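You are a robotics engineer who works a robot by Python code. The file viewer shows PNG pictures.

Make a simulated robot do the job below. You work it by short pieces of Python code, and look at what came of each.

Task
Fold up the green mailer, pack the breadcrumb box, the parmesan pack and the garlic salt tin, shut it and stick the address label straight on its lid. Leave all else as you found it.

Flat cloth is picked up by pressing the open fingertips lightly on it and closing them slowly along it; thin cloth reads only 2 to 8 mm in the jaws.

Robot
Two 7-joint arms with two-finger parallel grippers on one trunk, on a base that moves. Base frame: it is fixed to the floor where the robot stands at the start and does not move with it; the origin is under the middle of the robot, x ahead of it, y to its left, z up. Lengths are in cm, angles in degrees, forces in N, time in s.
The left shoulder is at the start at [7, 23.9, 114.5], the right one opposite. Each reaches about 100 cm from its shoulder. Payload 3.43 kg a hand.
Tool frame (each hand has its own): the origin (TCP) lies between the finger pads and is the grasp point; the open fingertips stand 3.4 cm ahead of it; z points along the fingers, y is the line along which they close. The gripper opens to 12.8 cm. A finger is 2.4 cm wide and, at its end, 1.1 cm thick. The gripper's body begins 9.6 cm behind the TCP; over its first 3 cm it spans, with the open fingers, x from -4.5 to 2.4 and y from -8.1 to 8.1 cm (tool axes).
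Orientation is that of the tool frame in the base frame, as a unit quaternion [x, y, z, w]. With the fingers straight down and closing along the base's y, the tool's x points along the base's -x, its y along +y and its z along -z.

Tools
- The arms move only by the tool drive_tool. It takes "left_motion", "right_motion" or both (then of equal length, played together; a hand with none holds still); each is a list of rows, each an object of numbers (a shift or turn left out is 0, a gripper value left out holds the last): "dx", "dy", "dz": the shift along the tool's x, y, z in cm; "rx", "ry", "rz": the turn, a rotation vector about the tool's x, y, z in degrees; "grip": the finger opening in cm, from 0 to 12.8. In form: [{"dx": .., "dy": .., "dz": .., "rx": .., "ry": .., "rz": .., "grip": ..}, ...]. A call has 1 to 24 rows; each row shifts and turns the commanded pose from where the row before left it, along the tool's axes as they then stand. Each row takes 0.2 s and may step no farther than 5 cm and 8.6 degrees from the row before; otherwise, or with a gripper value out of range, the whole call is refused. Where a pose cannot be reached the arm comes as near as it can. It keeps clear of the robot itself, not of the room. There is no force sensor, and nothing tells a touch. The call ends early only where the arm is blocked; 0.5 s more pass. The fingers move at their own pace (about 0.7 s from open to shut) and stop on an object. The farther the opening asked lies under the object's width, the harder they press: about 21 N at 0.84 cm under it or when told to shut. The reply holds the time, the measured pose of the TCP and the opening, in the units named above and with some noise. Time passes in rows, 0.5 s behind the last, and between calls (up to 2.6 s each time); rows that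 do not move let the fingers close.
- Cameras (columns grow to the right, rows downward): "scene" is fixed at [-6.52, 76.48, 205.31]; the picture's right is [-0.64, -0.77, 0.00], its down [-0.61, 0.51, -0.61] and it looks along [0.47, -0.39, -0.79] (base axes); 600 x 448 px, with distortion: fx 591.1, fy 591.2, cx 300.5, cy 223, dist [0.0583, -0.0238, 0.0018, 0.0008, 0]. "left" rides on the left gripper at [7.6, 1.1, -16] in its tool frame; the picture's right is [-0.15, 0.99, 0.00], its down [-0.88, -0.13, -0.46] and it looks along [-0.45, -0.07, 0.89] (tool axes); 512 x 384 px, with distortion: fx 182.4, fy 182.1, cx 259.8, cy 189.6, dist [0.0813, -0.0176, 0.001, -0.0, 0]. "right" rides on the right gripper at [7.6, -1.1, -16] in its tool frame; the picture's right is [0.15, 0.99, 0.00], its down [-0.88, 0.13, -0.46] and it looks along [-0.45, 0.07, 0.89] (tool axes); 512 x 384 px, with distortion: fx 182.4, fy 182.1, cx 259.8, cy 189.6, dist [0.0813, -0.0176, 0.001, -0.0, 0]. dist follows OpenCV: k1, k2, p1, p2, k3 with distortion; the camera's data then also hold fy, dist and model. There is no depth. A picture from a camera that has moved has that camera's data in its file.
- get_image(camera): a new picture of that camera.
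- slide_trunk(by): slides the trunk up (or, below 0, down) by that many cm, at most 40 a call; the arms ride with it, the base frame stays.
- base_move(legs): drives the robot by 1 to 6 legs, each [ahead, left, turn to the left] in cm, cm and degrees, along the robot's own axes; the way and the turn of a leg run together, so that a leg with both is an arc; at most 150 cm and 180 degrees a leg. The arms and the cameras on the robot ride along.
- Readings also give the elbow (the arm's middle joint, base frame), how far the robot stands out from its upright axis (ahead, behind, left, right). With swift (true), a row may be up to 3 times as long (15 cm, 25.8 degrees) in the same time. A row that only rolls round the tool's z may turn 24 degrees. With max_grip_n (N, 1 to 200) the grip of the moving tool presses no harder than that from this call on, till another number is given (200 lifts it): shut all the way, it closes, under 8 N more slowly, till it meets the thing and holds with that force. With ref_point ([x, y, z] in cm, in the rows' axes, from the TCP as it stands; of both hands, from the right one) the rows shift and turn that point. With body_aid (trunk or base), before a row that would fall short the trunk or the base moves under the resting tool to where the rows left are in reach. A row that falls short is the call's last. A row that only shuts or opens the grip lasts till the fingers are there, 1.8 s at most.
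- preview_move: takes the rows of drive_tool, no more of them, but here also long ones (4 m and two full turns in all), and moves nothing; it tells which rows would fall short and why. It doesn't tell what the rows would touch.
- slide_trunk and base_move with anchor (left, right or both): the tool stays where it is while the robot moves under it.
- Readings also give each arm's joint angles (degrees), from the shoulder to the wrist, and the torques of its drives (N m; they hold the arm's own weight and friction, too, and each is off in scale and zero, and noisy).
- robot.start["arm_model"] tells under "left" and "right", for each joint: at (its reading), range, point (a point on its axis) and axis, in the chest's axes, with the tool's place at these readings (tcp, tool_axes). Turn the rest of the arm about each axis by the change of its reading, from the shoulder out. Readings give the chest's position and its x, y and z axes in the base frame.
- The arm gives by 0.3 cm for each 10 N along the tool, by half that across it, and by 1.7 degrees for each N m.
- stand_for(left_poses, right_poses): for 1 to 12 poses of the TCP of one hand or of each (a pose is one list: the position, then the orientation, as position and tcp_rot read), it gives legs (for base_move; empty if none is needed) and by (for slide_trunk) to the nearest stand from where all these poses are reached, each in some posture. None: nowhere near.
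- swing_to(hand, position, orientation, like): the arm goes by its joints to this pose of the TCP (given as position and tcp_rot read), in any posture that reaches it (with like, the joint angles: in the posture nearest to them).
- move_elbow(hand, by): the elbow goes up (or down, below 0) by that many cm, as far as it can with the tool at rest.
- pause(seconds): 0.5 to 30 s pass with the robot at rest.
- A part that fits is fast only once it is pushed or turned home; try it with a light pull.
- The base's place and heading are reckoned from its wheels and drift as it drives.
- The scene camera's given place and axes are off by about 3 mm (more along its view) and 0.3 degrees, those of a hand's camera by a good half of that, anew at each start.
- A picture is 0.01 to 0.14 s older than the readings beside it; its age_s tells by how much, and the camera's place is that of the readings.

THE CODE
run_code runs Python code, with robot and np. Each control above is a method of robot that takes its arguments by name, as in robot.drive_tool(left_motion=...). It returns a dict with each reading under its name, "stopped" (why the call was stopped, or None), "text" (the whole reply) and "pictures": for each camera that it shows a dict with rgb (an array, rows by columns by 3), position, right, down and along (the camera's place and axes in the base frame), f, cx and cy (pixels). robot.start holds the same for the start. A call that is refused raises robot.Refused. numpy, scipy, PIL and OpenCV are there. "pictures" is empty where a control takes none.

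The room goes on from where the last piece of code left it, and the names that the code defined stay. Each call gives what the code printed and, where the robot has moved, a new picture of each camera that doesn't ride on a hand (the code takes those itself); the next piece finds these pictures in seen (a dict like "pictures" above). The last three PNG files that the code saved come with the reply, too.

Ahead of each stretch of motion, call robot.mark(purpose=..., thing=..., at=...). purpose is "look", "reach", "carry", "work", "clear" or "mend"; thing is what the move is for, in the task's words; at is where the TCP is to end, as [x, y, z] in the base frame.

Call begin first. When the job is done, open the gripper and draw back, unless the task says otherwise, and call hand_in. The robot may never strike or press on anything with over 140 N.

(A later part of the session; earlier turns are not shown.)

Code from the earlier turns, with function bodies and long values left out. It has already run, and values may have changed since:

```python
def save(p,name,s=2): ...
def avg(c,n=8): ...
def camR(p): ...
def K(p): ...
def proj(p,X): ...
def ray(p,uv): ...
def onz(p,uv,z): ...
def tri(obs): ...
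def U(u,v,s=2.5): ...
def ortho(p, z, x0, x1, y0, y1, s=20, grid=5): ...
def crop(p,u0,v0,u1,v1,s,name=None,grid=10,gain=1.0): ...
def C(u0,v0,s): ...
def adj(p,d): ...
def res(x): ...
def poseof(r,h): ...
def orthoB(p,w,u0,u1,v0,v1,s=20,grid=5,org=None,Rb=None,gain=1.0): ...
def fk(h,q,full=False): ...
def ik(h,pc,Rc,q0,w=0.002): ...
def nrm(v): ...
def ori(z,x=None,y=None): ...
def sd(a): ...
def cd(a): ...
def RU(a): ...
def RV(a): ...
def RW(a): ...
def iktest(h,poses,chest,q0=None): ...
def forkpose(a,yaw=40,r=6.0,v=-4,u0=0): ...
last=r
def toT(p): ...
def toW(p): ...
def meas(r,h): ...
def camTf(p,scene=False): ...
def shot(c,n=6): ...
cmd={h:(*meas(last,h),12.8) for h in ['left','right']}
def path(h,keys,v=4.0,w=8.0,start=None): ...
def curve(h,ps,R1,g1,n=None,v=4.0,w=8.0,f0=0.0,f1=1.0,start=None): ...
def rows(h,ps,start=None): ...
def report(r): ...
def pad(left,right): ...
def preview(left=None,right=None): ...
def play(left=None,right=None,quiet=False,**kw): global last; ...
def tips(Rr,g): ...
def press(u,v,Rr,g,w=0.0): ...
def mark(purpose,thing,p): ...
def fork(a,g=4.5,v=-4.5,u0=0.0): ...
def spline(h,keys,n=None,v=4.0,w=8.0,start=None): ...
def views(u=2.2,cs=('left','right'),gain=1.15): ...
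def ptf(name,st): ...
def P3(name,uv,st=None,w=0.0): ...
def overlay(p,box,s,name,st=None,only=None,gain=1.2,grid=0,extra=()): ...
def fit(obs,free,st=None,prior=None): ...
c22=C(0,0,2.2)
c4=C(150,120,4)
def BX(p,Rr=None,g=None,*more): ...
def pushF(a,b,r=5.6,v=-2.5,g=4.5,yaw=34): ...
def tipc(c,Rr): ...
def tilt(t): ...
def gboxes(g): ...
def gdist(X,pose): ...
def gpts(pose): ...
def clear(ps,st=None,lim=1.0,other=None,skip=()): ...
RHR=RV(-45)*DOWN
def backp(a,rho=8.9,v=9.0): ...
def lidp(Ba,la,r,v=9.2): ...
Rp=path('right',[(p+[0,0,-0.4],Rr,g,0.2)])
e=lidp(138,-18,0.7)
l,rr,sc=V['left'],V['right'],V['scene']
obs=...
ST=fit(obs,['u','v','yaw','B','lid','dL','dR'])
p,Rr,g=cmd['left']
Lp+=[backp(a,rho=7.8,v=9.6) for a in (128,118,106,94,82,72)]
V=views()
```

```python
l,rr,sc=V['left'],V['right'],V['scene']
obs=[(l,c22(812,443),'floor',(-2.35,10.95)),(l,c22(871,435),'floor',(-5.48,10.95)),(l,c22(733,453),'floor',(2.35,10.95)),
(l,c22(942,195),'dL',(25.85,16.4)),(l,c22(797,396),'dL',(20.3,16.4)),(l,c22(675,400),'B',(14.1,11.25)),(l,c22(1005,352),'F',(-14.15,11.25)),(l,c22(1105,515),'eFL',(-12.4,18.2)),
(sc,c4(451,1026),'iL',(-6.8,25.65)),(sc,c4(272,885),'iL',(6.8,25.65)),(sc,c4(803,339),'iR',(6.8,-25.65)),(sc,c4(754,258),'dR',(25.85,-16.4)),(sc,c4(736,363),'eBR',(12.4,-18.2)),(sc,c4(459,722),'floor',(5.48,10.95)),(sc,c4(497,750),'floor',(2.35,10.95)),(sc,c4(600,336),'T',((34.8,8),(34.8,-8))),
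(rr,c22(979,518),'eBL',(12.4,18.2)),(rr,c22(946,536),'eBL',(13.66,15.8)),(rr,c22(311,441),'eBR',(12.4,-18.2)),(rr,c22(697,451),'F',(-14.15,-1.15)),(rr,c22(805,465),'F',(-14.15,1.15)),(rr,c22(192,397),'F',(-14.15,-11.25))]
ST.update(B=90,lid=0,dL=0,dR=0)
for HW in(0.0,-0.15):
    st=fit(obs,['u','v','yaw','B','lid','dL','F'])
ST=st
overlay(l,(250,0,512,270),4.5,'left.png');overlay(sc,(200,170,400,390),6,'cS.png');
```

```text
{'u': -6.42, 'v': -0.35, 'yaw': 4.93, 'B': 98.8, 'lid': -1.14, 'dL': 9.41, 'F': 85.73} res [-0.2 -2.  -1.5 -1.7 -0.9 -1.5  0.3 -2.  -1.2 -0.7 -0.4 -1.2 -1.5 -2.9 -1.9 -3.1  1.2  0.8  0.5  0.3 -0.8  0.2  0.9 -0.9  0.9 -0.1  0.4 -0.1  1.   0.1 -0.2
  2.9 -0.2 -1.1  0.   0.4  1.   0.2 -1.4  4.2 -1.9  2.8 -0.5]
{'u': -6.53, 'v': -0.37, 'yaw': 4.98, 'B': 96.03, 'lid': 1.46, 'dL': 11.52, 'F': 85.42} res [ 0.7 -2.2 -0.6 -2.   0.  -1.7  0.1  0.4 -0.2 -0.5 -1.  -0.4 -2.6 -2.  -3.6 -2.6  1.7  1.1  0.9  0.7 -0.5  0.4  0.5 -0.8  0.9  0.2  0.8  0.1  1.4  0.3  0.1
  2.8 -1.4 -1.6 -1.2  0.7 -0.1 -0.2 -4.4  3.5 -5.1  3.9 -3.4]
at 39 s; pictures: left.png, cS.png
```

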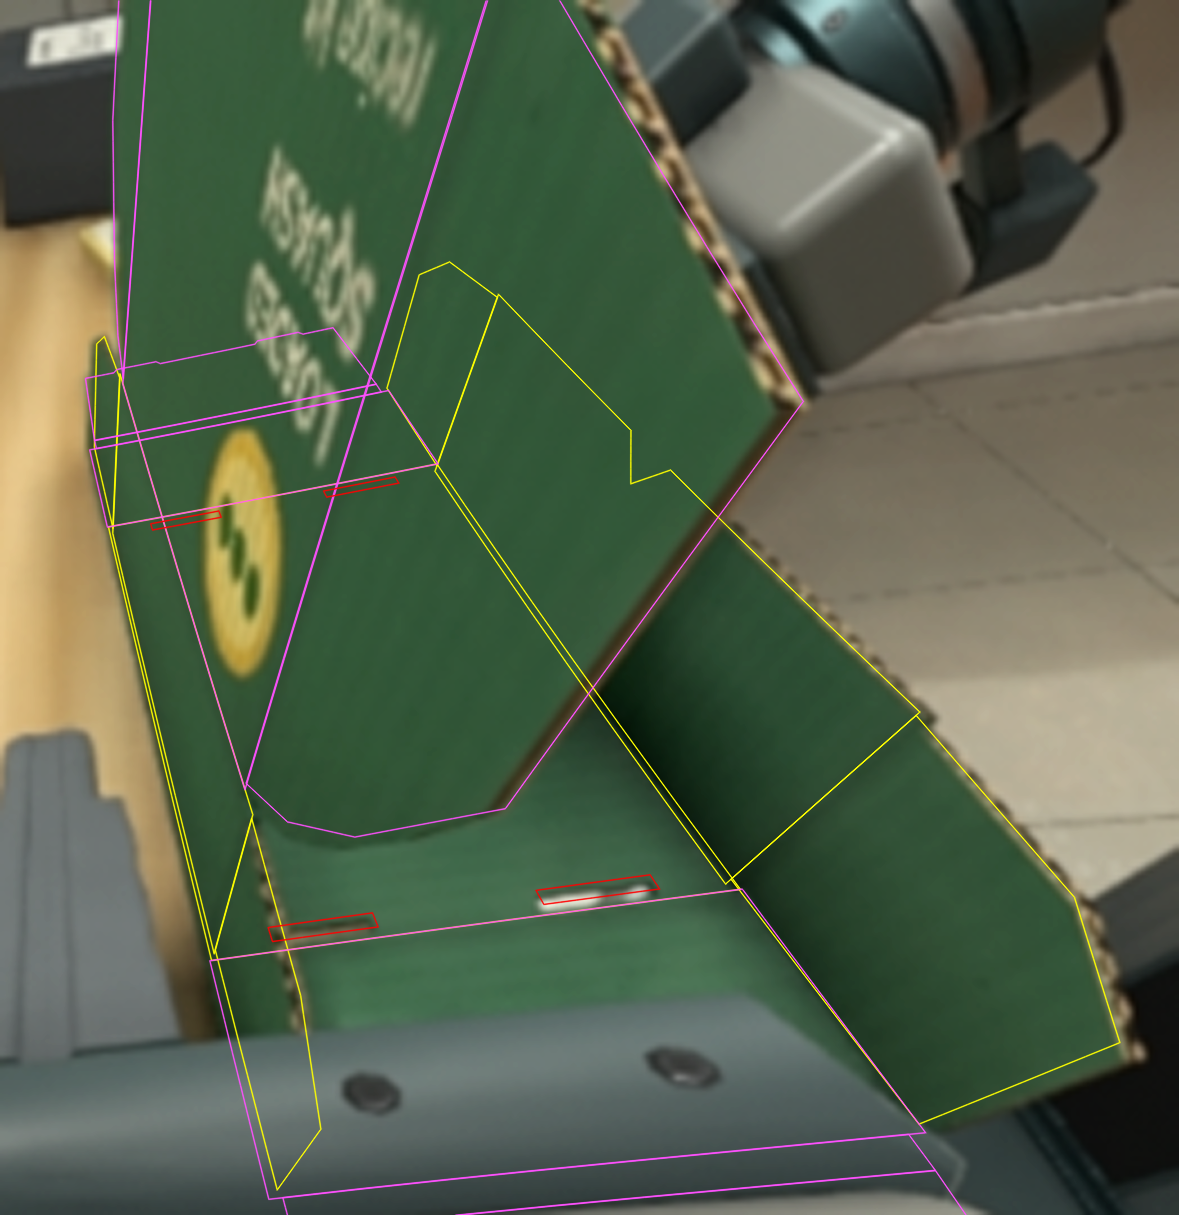

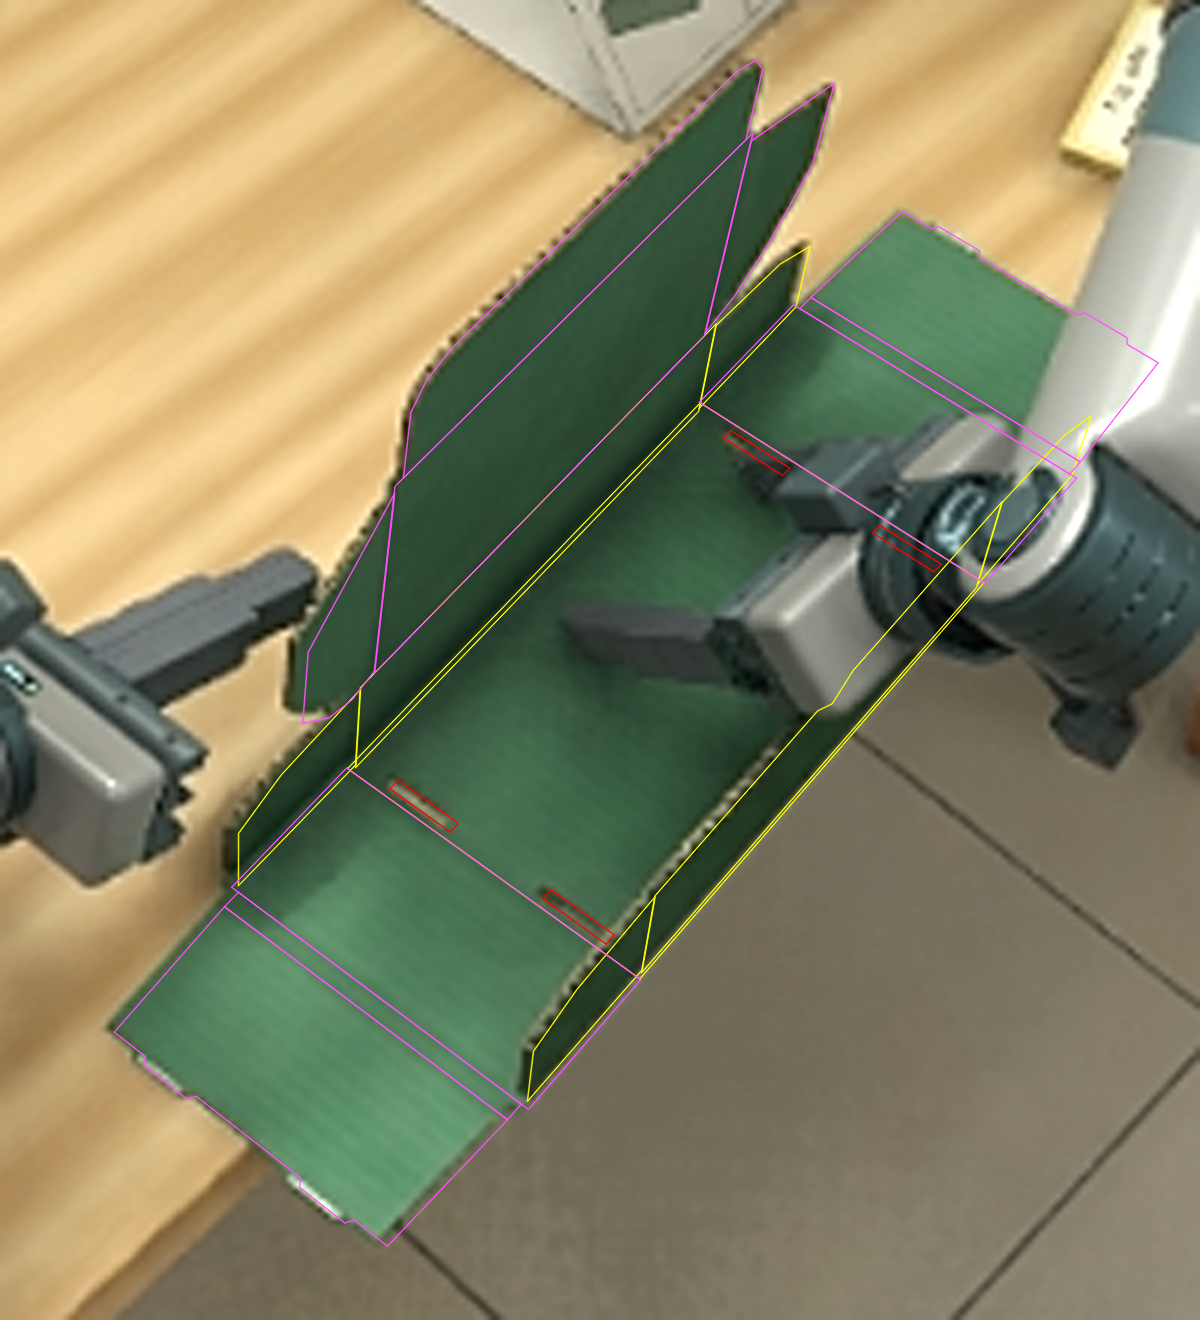

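```python
HW=-0.1
ST.update(u=-6.48,v=-0.3,yaw=4.95,B=97,lid=0,F=85.5)
def side_ori(s,inc=27,yaw=0):
    # fingers point inward from side s (+1 left), camera up; yaw>0 points them more ahead
    return ori([cd(inc)*sd(yaw),-s*cd(inc)*cd(yaw),-sd(inc)],x=[0,0,1])
def earp(s,fb,phi,uh,w=2.4,rho=None,off=0.0):
    # fb +1 back, -1 front; uh: u of the ear's hinge at the height of the push
    rho=rho or np.interp(phi,[0,90,135],[4.8,4.8,5.6])
    e=np.array([-fb*sd(phi),s*cd(phi),0]); n=np.array([fb*cd(phi),s*sd(phi),0])
    c=np.array([uh,s*11.25,w])+rho*e+n*(0.2+off+1.1*abs(cd(phi)))+[0,s*0.545,0]
    Rs=side_ori(s); return BX(tipc(c,Rs),Rs,0.0)
def sidep(s,c,inc=27,yaw=0,*more): Rs=side_ori(s,inc,yaw); return BX(tipc(c,Rs),Rs,0.0,*more)
PH=[5,22,40,58,76,94,110,123,133]
Lp=spline('left',[(*earp(1,1,0,7.1,off=1.0),3.0)])
n0=len(Lp)
Lp+=[earp(1,1,f,7.1) for f in PH]; Lp+=[Lp[-1]]*2+[earp(1,1,115,7.1),earp(1,1,95,7.1)]
L1=Lp
L2=spline('left',[sidep(1,(-1,17,2.6),27,0,3.5),sidep(1,(-5.5,20.1,2.6),27,0,3.5),sidep(1,(-9.7,19.6,2.5),27,0,3.0),(*earp(1,-1,0,-7.6,off=0.8),2.5)],start=L1[-1])
n1=len(L2)
L2+=[earp(1,-1,f,-7.5) for f in PH]; L2+=[L2[-1]]*2+[earp(1,-1,115,-7.5),earp(1,-1,95,-7.5),sidep(1,(-3,15,3))]
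clear(L1,[ST]*n0+[dict(ST,eBL=f) for f in PH+[133,133,115,95]],other=cmd['right'],lim=0.8); print()
s2=dict(ST,eBL=90)
clear(L2,[s2]*n1+[dict(s2,eFL=f) for f in PH+[133,133,115,95,90]],other=cmd['right'],lim=0.8)
print(len(L1),len(L2)); preview(L1+L2);
```

```text
3 [-0.24 20.03  3.94] eBL/tip+ 0.0
4 [-1.77 19.91  3.94] eBL/tip+ 0.2
5 [-3.34 19.22  3.94] eBL/tip+ 0.2
6 [-4.6  17.96  3.94] eBL/tip+ 0.1
7 [-5.35 16.3   3.94] eBL/tip+ 0.1
8 [-5.54 14.6   3.94] eBL/tip- 0.1
9 [-5.6  13.43  3.94] eBL/tip- 0.1
10 [-5.42 12.4   3.94] eBL/tip- 0.1
11 [-5.12 11.59  3.94] eBL/tip- 0.0
12 [-5.12 11.59  3.94] eBL/tip- 0.0
13 [-5.12 11.59  3.94] eBL/tip- 0.0
14 [-5.56 13.04  3.94] eBL/tip- 0.1
15 [-5.55 14.53  3.94] eBL/tip- 0.1

5 [-17.84  18.41   3.94] eFL/tip- 0.6
6 [-16.52  18.62   3.94] eFL/tip- -0.1
7 [-14.99  18.77   3.94] eFL/tip- -0.1
8 [-13.33  18.35   3.94] eFL/tip- 0.0
9 [-11.87  17.33   3.94] eFL/tip- -0.0
10 [-10.84  15.82   3.94] eFL/tip- -0.0
11 [-10.37  14.18   3.94] eFL/tip+ 0.1
12 [-10.1   13.04   3.94] eFL/tip+ 0.1
13 [-10.1   11.99   3.94] eFL/tip+ 0.1
14 [-10.26  11.14   3.94] eFL/tip+ 0.2
15 [-10.26  11.14   3.94] eFL/tip+ 0.2
16 [-10.26  11.14   3.94] eFL/tip+ 0.2
17 [-10.08  12.65   3.94] eFL/tip+ 0.1
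18 [-10.34  14.11   3.94] eFL/tip+ 0.1
16 20
36 rows; every row is in reach
at 39 s; pictures: scene
```

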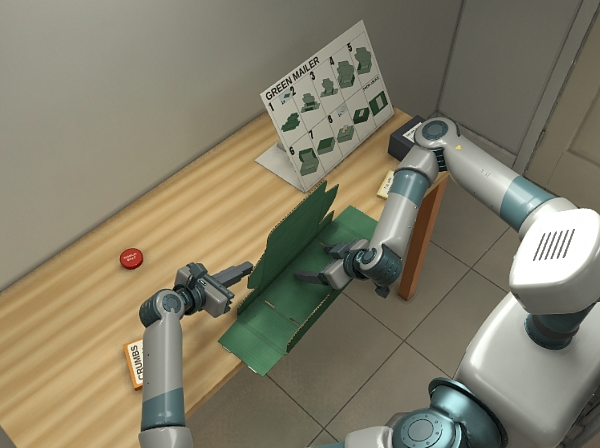

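```python
mark('work','back left ear of the green mailer',L1[-3][0]); play(L1+L2[:3],None)
V=views()
```

```text
left at [-12.98  22.16   4.16] err [-0.15  0.12  0.02] rot [-0.  -0.1 -0.1] g 0.0 q [36.5, 69.1, -53.2, 116.9, 125.1, -45.9, 110.7] tq [9.48, 15.3, 13.9, 2.87, 0.75, 0.43, 0.18]
right at [-5.38 -3.98  3.21] err [-0.13  0.17  0.86] rot [ 0.  -1.   0.1] g 9.43 q [81.5, 21.5, -104.9, 130.8, -150.7, 99.4, -68.8] tq [14.97, 0.03, 1.01, 0.19, 2.54, -1.22, -0.5]
at 43 s; pictures: scene, left.png, right.png, cS.png
```

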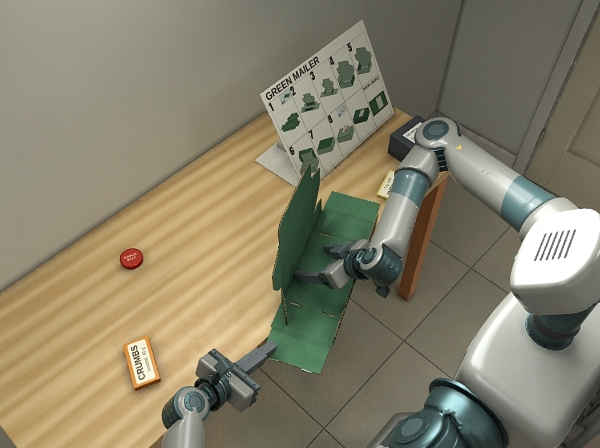

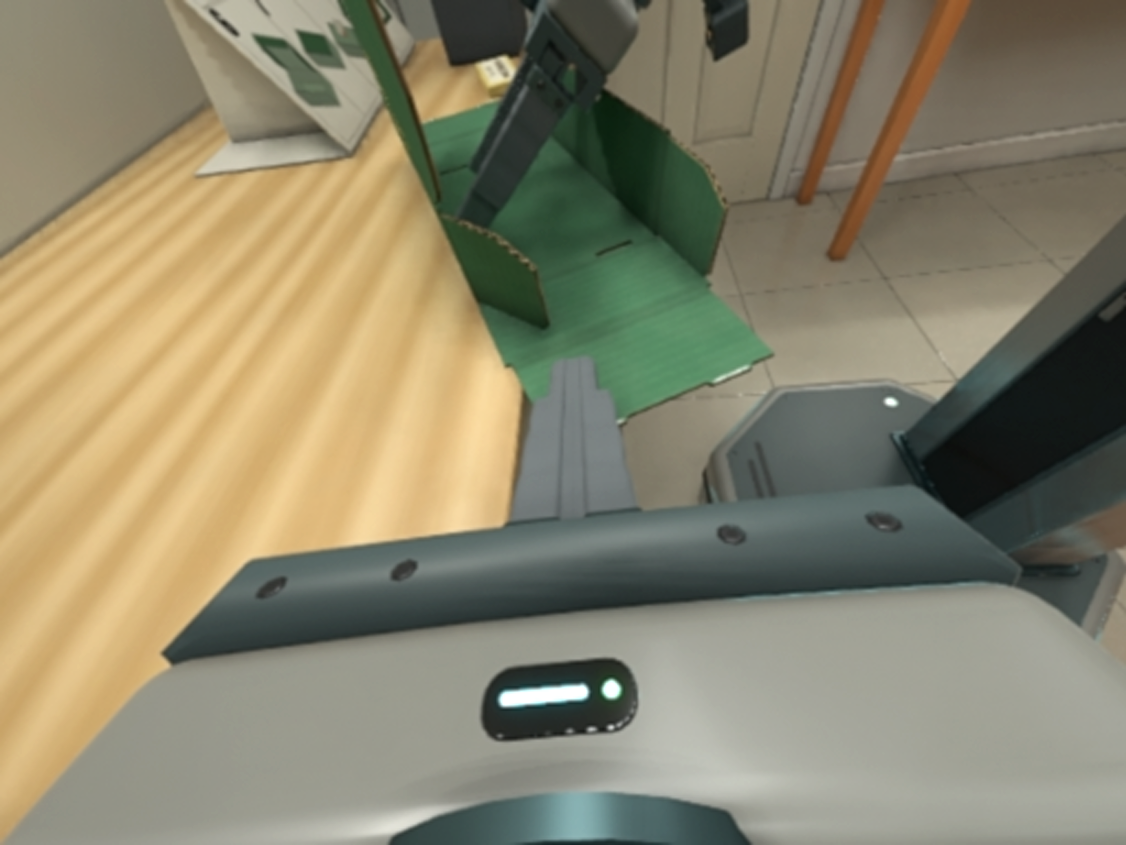

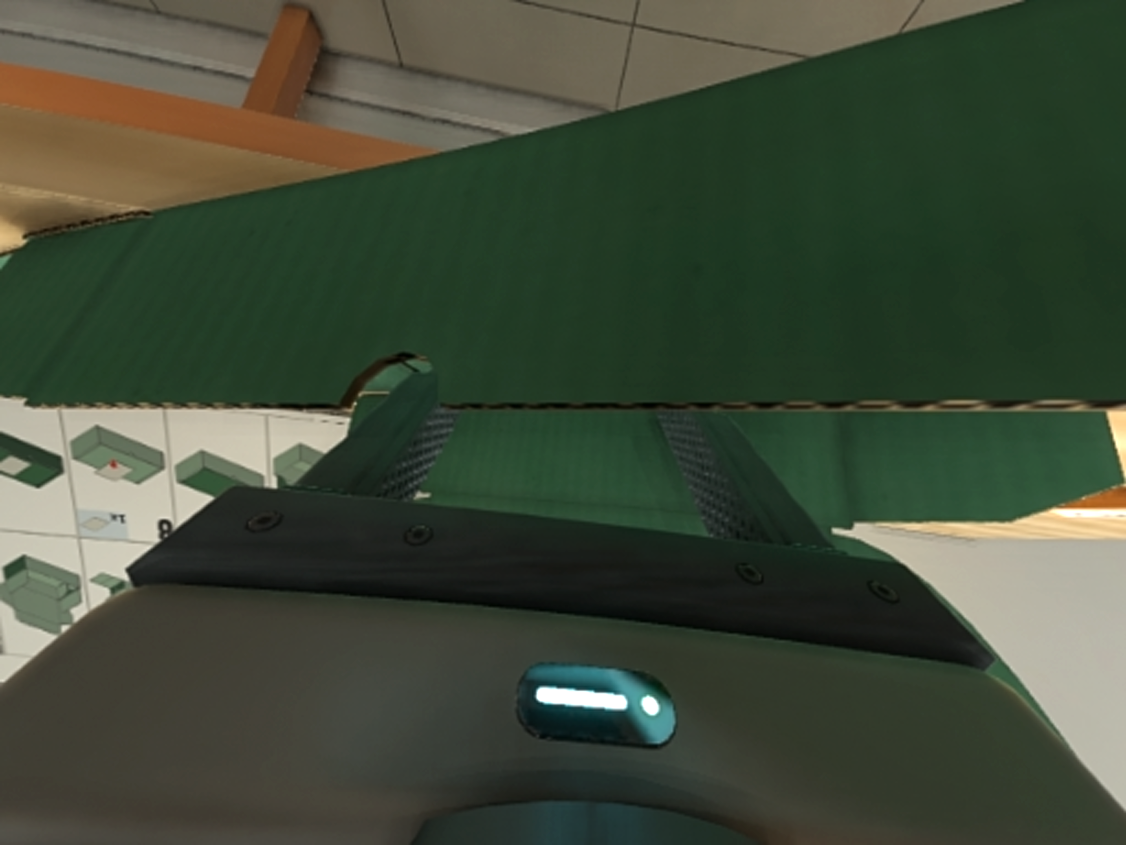

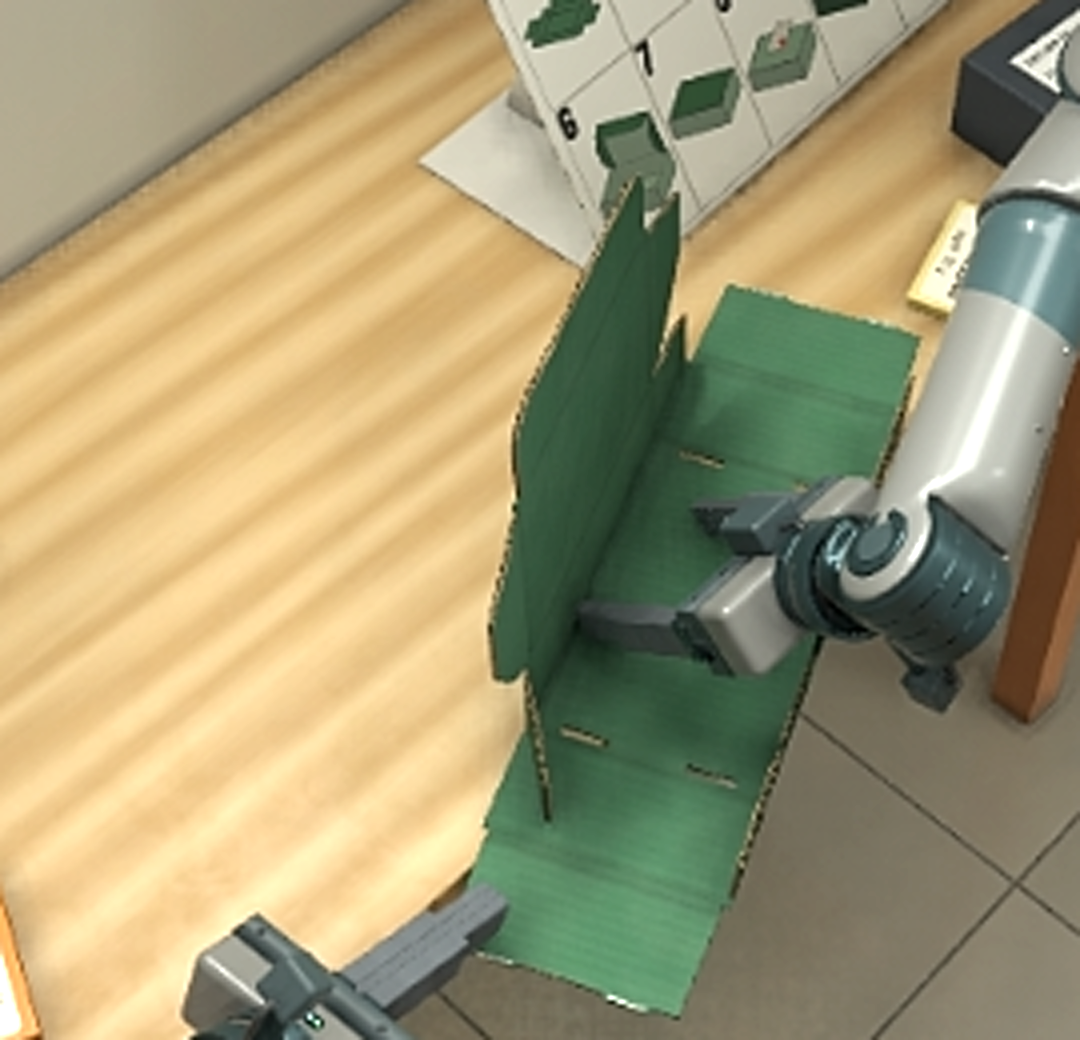

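```python
l,rr,sc=V['left'],V['right'],V['scene']
obs=[(l,c22(596,255),'floor',(-2.35,10.95)),(l,c22(632,242),'floor',(-5.48,10.95)),(l,c22(773,354),'iL',(-6.8,25.65)),(l,c22(547,326),'eBL',(7.75,18.2)),(l,c22(536,269),'eBL',(12.4,18.2)),(l,c22(443,216),'B',(14.1,11.25)),(l,c22(727,206),'eFL',(-12.4,18.2)),(l,c22(711,274),'eFL',(-7.75,18.2)),
(sc,c4(681,1018),'iL',(-6.8,25.65)),(sc,c4(729,284),'iR',(6.8,-25.65)),(sc,c4(919,337),'iR',(-6.8,-25.65)),(sc,c4(678,194),'dR',(25.85,-16.4)),(sc,c4(684,316),'eBR',(12.4,-18.2)),(sc,c4(561,730),'floor',(5.48,10.95)),(sc,c4(607,742),'floor',(2.35,10.95)),(sc,c4(680,454),'floor',(5.48,-10.95)),(sc,c4(724,464),'floor',(2.35,-10.95)),(sc,c4(549,820),'eBL',(7.75,18.2)),(sc,c4(575,298),'T',((34.8,8),(34.8,-8)))]
ST.update(yaw=30,u=-10,eBL=40)
ST=fit(obs,['u','v','w','yaw','B','eBL','F'])
def toB(p): return RW(-ST['yaw']).apply(np.array(p,float)-[ST['u'],ST['v'],0])
p,Rr=meas(last,'right'); print(toB(p+tips(Rr,9.5)))
overlay(l,(150,0,400,230),5,'left.png');overlay(sc,(230,150,400,390),5,'cS.png');
```

```text
{'u': -7.34, 'v': -4.88, 'w': 0.06, 'yaw': 23.99, 'B': 88.23, 'eBL': 29.96, 'F': 82.92} res [-0.1  0.2 -0.  -0.2  0.1 -1.   1.6  1.4 -1.  -0.6 -1.  -1.6  0.2  0.  -1.9  1.9  0.1  0.4 -0.4  0.2  0.3 -0.2 -0.1 -0.6  0.6 -0.2  0.4  0.3  1.3  1.2 -0.5
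 -0.4  0.1  0.3  0.6  1.6 -0.2]
[[ 3.23 -5.64  1.71]
 [ 2.78 -6.64  1.71]
 [ 7.08  3.05  1.71]
 [ 7.52  4.05  1.71]
 [ 1.7  -4.96 -0.02]
 [ 1.26 -5.97 -0.02]
 [ 5.55  3.73 -0.01]
 [ 6.    4.73 -0.01]]
at 43 s; pictures: left.png, cS.png
```

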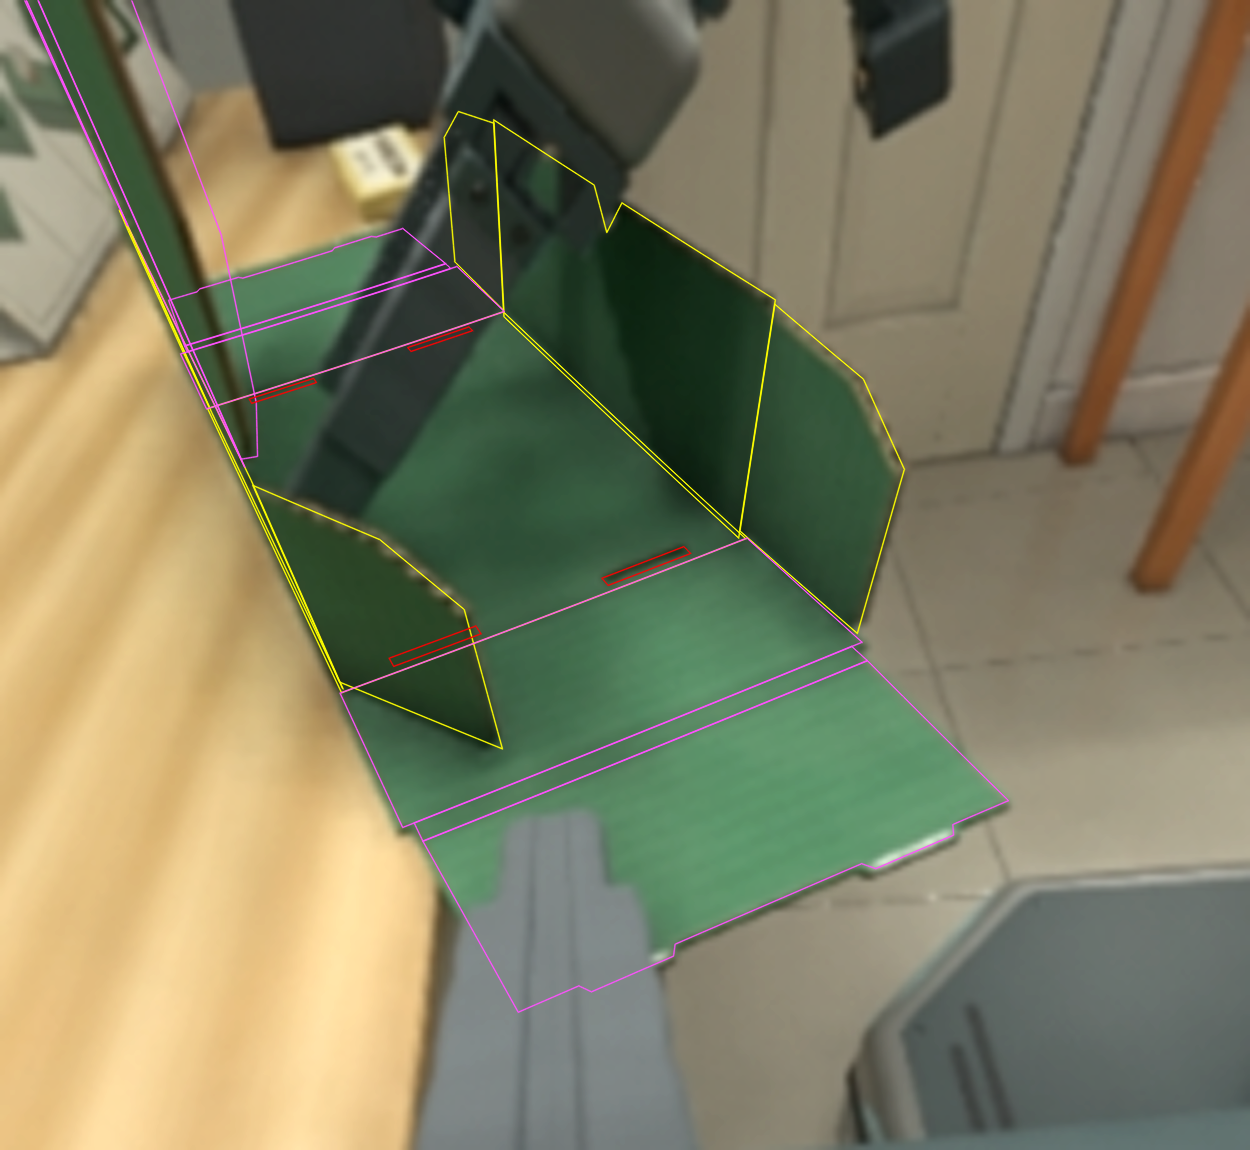

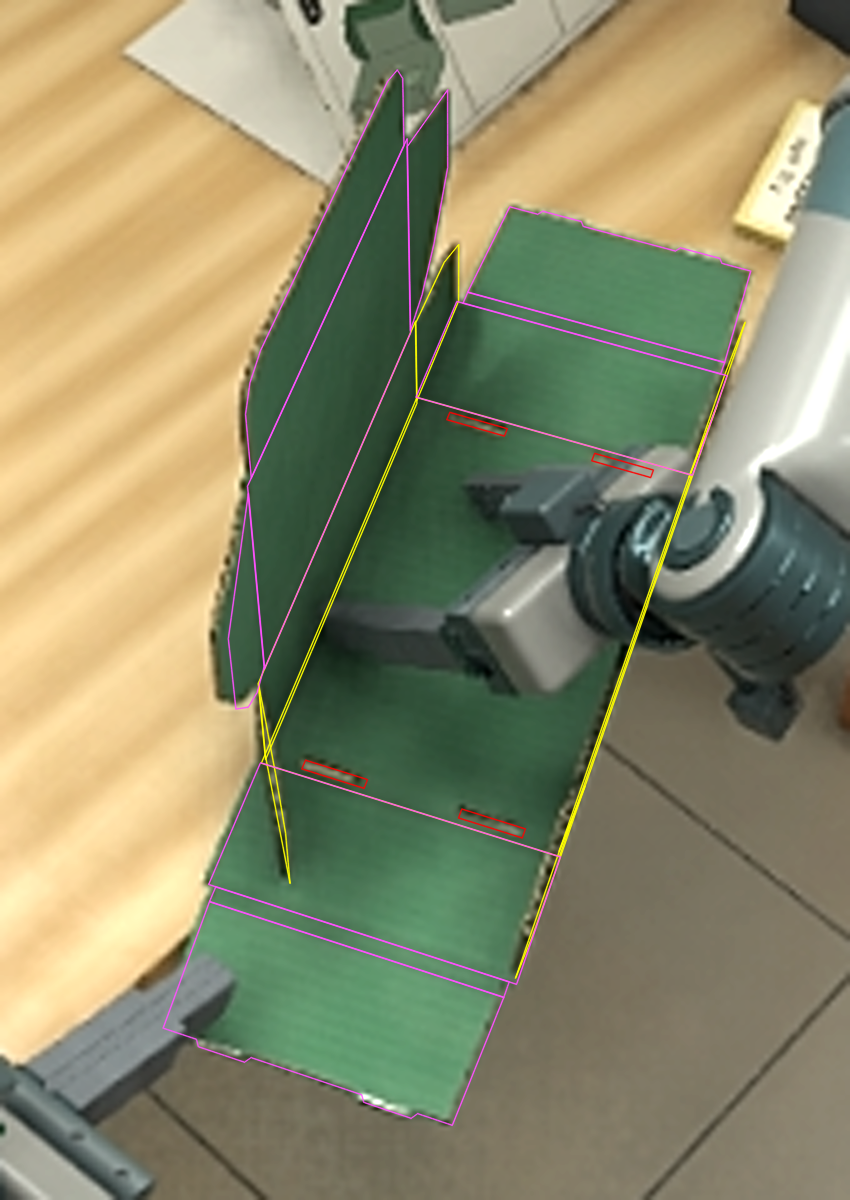

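```python
GH=7.9
def holdR(u,w,v=-5.0,g=None): g=g or GH; return BX(press(u,v,RHR,g,w),RHR,g)
p,Rr,g=cmd['right']
R1=spline('right',[(p+[-0.4,0,2.2],Rr,g,1.2),(*holdR(4.4,1.3),2.0),(*holdR(5.6,0.5),0.8),(*holdR(5.65,-0.2),0.5)])
ST0=dict(ST); GOAL=dict(ST,u=-5.3,v=-1.0,yaw=0.,B=97.)
sts=[]; R2=[]
for t in np.linspace(0,1,9)[1:]:
    e=t*t*(3-2*t)*0.5+t*0.5
    ST={k:ST0[k]+(GOAL[k]-ST0[k])*e for k in ST0}; sts.append(ST); R2.append(holdR(5.65,-0.2))
ST=GOAL
L1=spline('left',[sidep(1,(0,24,3.2)),sidep(1,(7.5,21.5,2.5))],v=2.0)
ST=ST0
clear(R1,dict(ST0,B=95),skip=('floor',)); print(); clear(L1,ST0); print(); clear([L1[-1]]*8,sts)
preview(L1,R1+R2);
```

```text
0 [-5.6  -4.15  3.78] B/tip+ 0.1; table 0.8
1 [-5.66 -4.15  4.55] B/tip+ -0.0
2 [-5.23 -4.92  4.55] B/tip+ 0.4
3 [-4.17 -6.68  4.55] B/tip+ 0.7
4 [-3.05 -8.11  4.55] B/tip+ 0.9
5 [-2.3  -8.2   4.44] B/tip- 0.5
6 [-1.71 -7.87  3.96] B/tip- -0.1
7 [-1.59 -7.79  3.51] B/tip- -0.2; table 0.6
8 [-1.57 -7.79  3.05] B/tip- -0.1; table 0.1


17 rows; every row is in reach
at 43 s; pictures: scene
```

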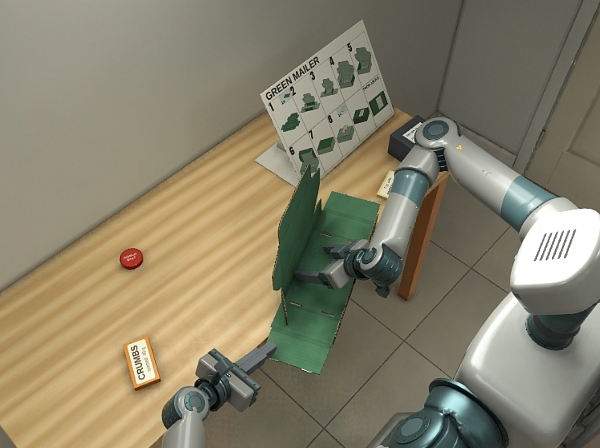

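```python
R1=spline('right',[(p+[-0.25,-0.1,1.1],Rr,g,1.2),(p+[-1.0,-0.4,2.1],Rr,g,1.2),(*holdR(4.4,1.3),2.0),(*holdR(5.6,0.5),0.8),(*holdR(5.65,-0.2),0.5)])
mark('mend','green mailer',R2[-1][0]); play(L1,R1+R2)
ST=dict(GOAL)
V=views()
```

```text
left at [ 2.06 23.68  3.93] err [-0.14  0.15 -0.11] rot [-0.  -0.1 -0.2] g 0.0 q [50.8, 51.3, -53.2, 84.7, 126.3, -68.6, 103.5] tq [15.28, 9.57, 13.64, 3.41, 1.04, 0.35, 0.13]
right at [-1.29 -6.06  3.37] err [-0.08 -0.06  0.32] rot [-0.1 -0.5  0.2] g 7.85 q [85.2, 25.0, -106.0, 126.8, -148.5, 91.4, -72.1] tq [21.57, -0.11, 6.63, 0.62, 0.34, -0.27, -0.37]
at 47 s; pictures: scene, left.png, right.png, cS.png
```

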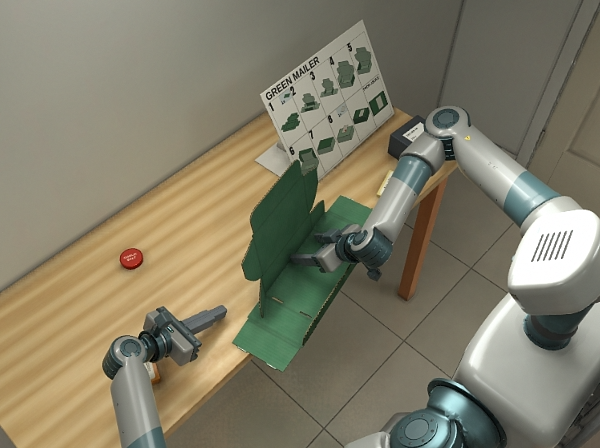

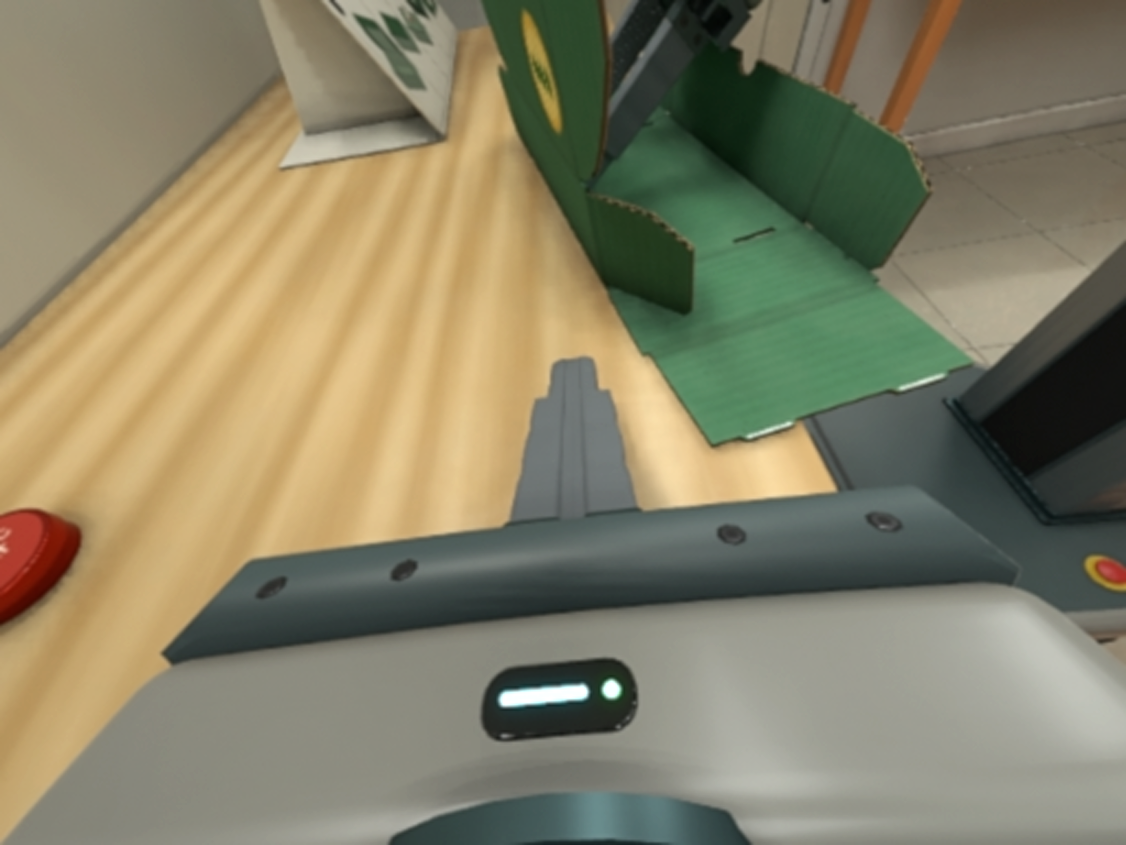

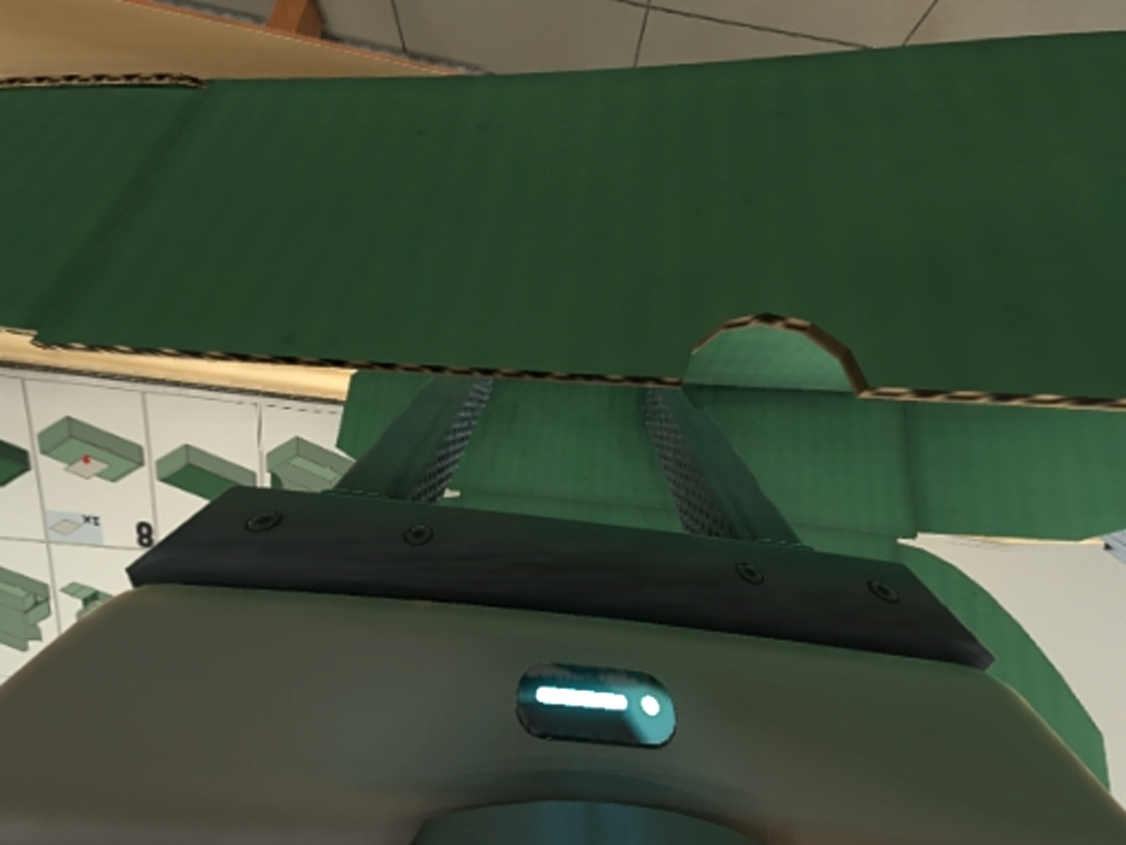

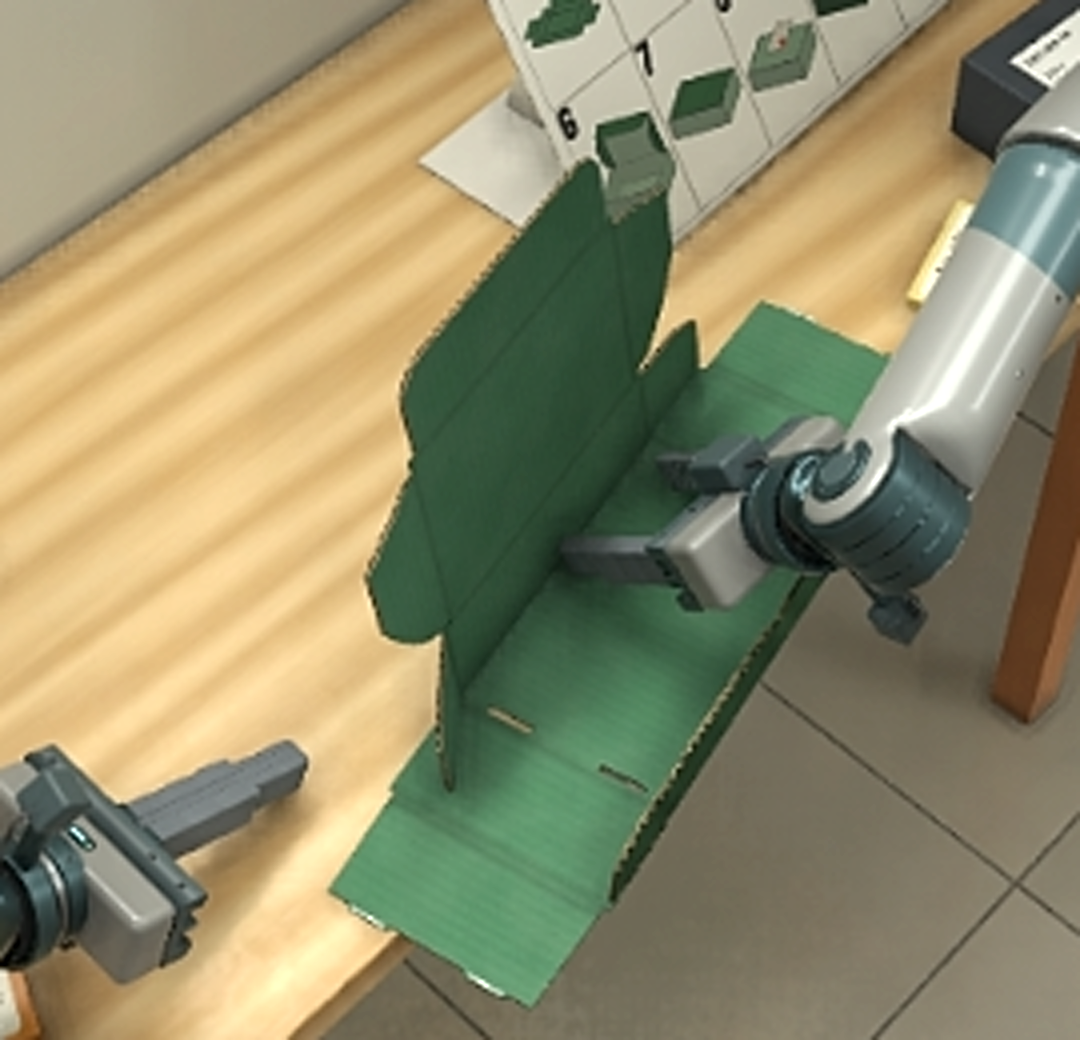

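```python
l,rr,sc=V['left'],V['right'],V['scene']
obs=[(l,c22(733,242),'floor',(-2.35,10.95)),(l,c22(775,229),'floor',(-5.48,10.95)),(l,c22(972,364),'iL',(-6.8,25.65)),(l,c22(712,444),'iL',(6.8,25.65)),(l,c22(689,312),'eBL',(7.75,18.2)),(l,c22(691,249),'eBL',(12.4,18.2)),(l,c22(590,193),'B',(14.1,11.25)),(l,c22(930,191),'eFL',(-12.4,18.2)),(l,c22(882,266),'eFL',(-7.75,18.2)),
(sc,c4(532,1008),'iL',(-6.8,25.65)),(sc,c4(329,890),'iL',(6.8,25.65)),(sc,c4(763,301),'iR',(6.8,-25.65)),(sc,c4(667,190),'dR',(25.85,-16.4)),(sc,c4(694,321),'eBR',(12.4,-18.2)),(sc,c4(488,709),'floor',(5.48,10.95)),(sc,c4(533,731),'floor',(2.35,10.95)),(sc,c4(451,790),'eBL',(7.75,18.2)),(sc,c4(500,262),'T',((34.8,8),(34.8,-8))),(sc,c4(367,578),'dL',(25.85,16.4))]
ST.update(yaw=12)
ST=fit(obs,['u','v','w','yaw','B','lid','eBL','F','dL'])
p,Rr=meas(last,'right'); print(toB(p+tips(Rr,GH)))
```

```text
{'u': -5.6, 'v': -2.55, 'w': 0.04, 'yaw': 12.39, 'B': 83.18, 'lid': -0.05, 'eBL': 29.35, 'F': 84.45, 'dL': 5.09} res [ 0.2 -0.   0.1 -0.2  1.  -1.3  0.  -0.   0.6  1.3 -0.3 -0.8 -1.5 -1.7  0.1 -0.8 -2.9  2.9  0.2  0.9  0.   0.9  0.1  0.1  0.2 -0.4  1.   0.   0.3  0.2  0.2
  0.7  0.2  1.8  0.1 -0.2  0.5]
[[ 5.81 -8.9   1.85]
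 [ 5.58 -9.97  1.85]
 [ 7.49 -1.18  1.84]
 [ 7.72 -0.1   1.83]
 [ 4.17 -8.55  0.14]
 [ 3.93 -9.62  0.14]
 [ 5.84 -0.82  0.12]
 [ 6.07  0.25  0.12]]
at 47 s; pictures: none, as the robot has not moved
```

```python
ST['w']=0
p,Rr,g=cmd['right']; Rp=path('right',[(p+[0,0,-1.15],Rr,g,0.3)])
def earseq(s,fb,uh,phis,w0=1.7,w1=2.2):
    return [earp(s,fb,f,uh,w=np.interp(f,[20,80],[w0,w1]),rho=np.interp(f,[0,90,135],[5.3,5.1,5.9])) for f in phis]
Lp=spline('left',[(*earp(1,1,25,7.6,w=1.7,rho=5.3,off=1.2),1.8)]); n0=len(Lp)
PH=[30,42,54,66,78,90]
Lp+=earseq(1,1,7.55,PH)
clear(Lp,[ST]*n0+[dict(ST,eBL=f) for f in PH],other=Rp[-1],lim=0.6)
mark('work','back left ear of the green mailer',Lp[-1][0]); play(Lp,Rp)
V=views()
```

```text
4 [-4.08 18.19  3.33] eBL/tip+ -0.1
5 [-5.05 17.4   3.43] eBL/tip+ 0.0
6 [-5.81 16.39  3.53] eBL/tip+ 0.1
7 [-6.32 15.22  3.63] eBL/tip+ 0.1
8 [-6.53 13.94  3.73] eBL/tip+ 0.0
9 [-6.43 12.65  3.74] eBL/tip+ 0.0
left at [-6.63 12.7   3.8 ] err [-0.2   0.05  0.06] rot [-0.   0.3  0.1] g 0.0 q [46.7, 56.3, -62.1, 116.0, 103.2, -36.5, 136.9] tq [12.39, 8.37, 12.91, 3.72, 0.52, 1.16, 0.1]
right at [-1.18 -5.83  3.16] err [0.02 0.17 1.26] rot [ 0.1 -1.6  0.1] g 7.85 q [84.5, 24.8, -106.6, 126.4, -150.4, 91.6, -71.7] tq [10.56, 0.71, -1.91, -0.85, 3.66, -1.97, -0.38]
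at 49 s; pictures: scene, left.png, right.png, cS.png
```

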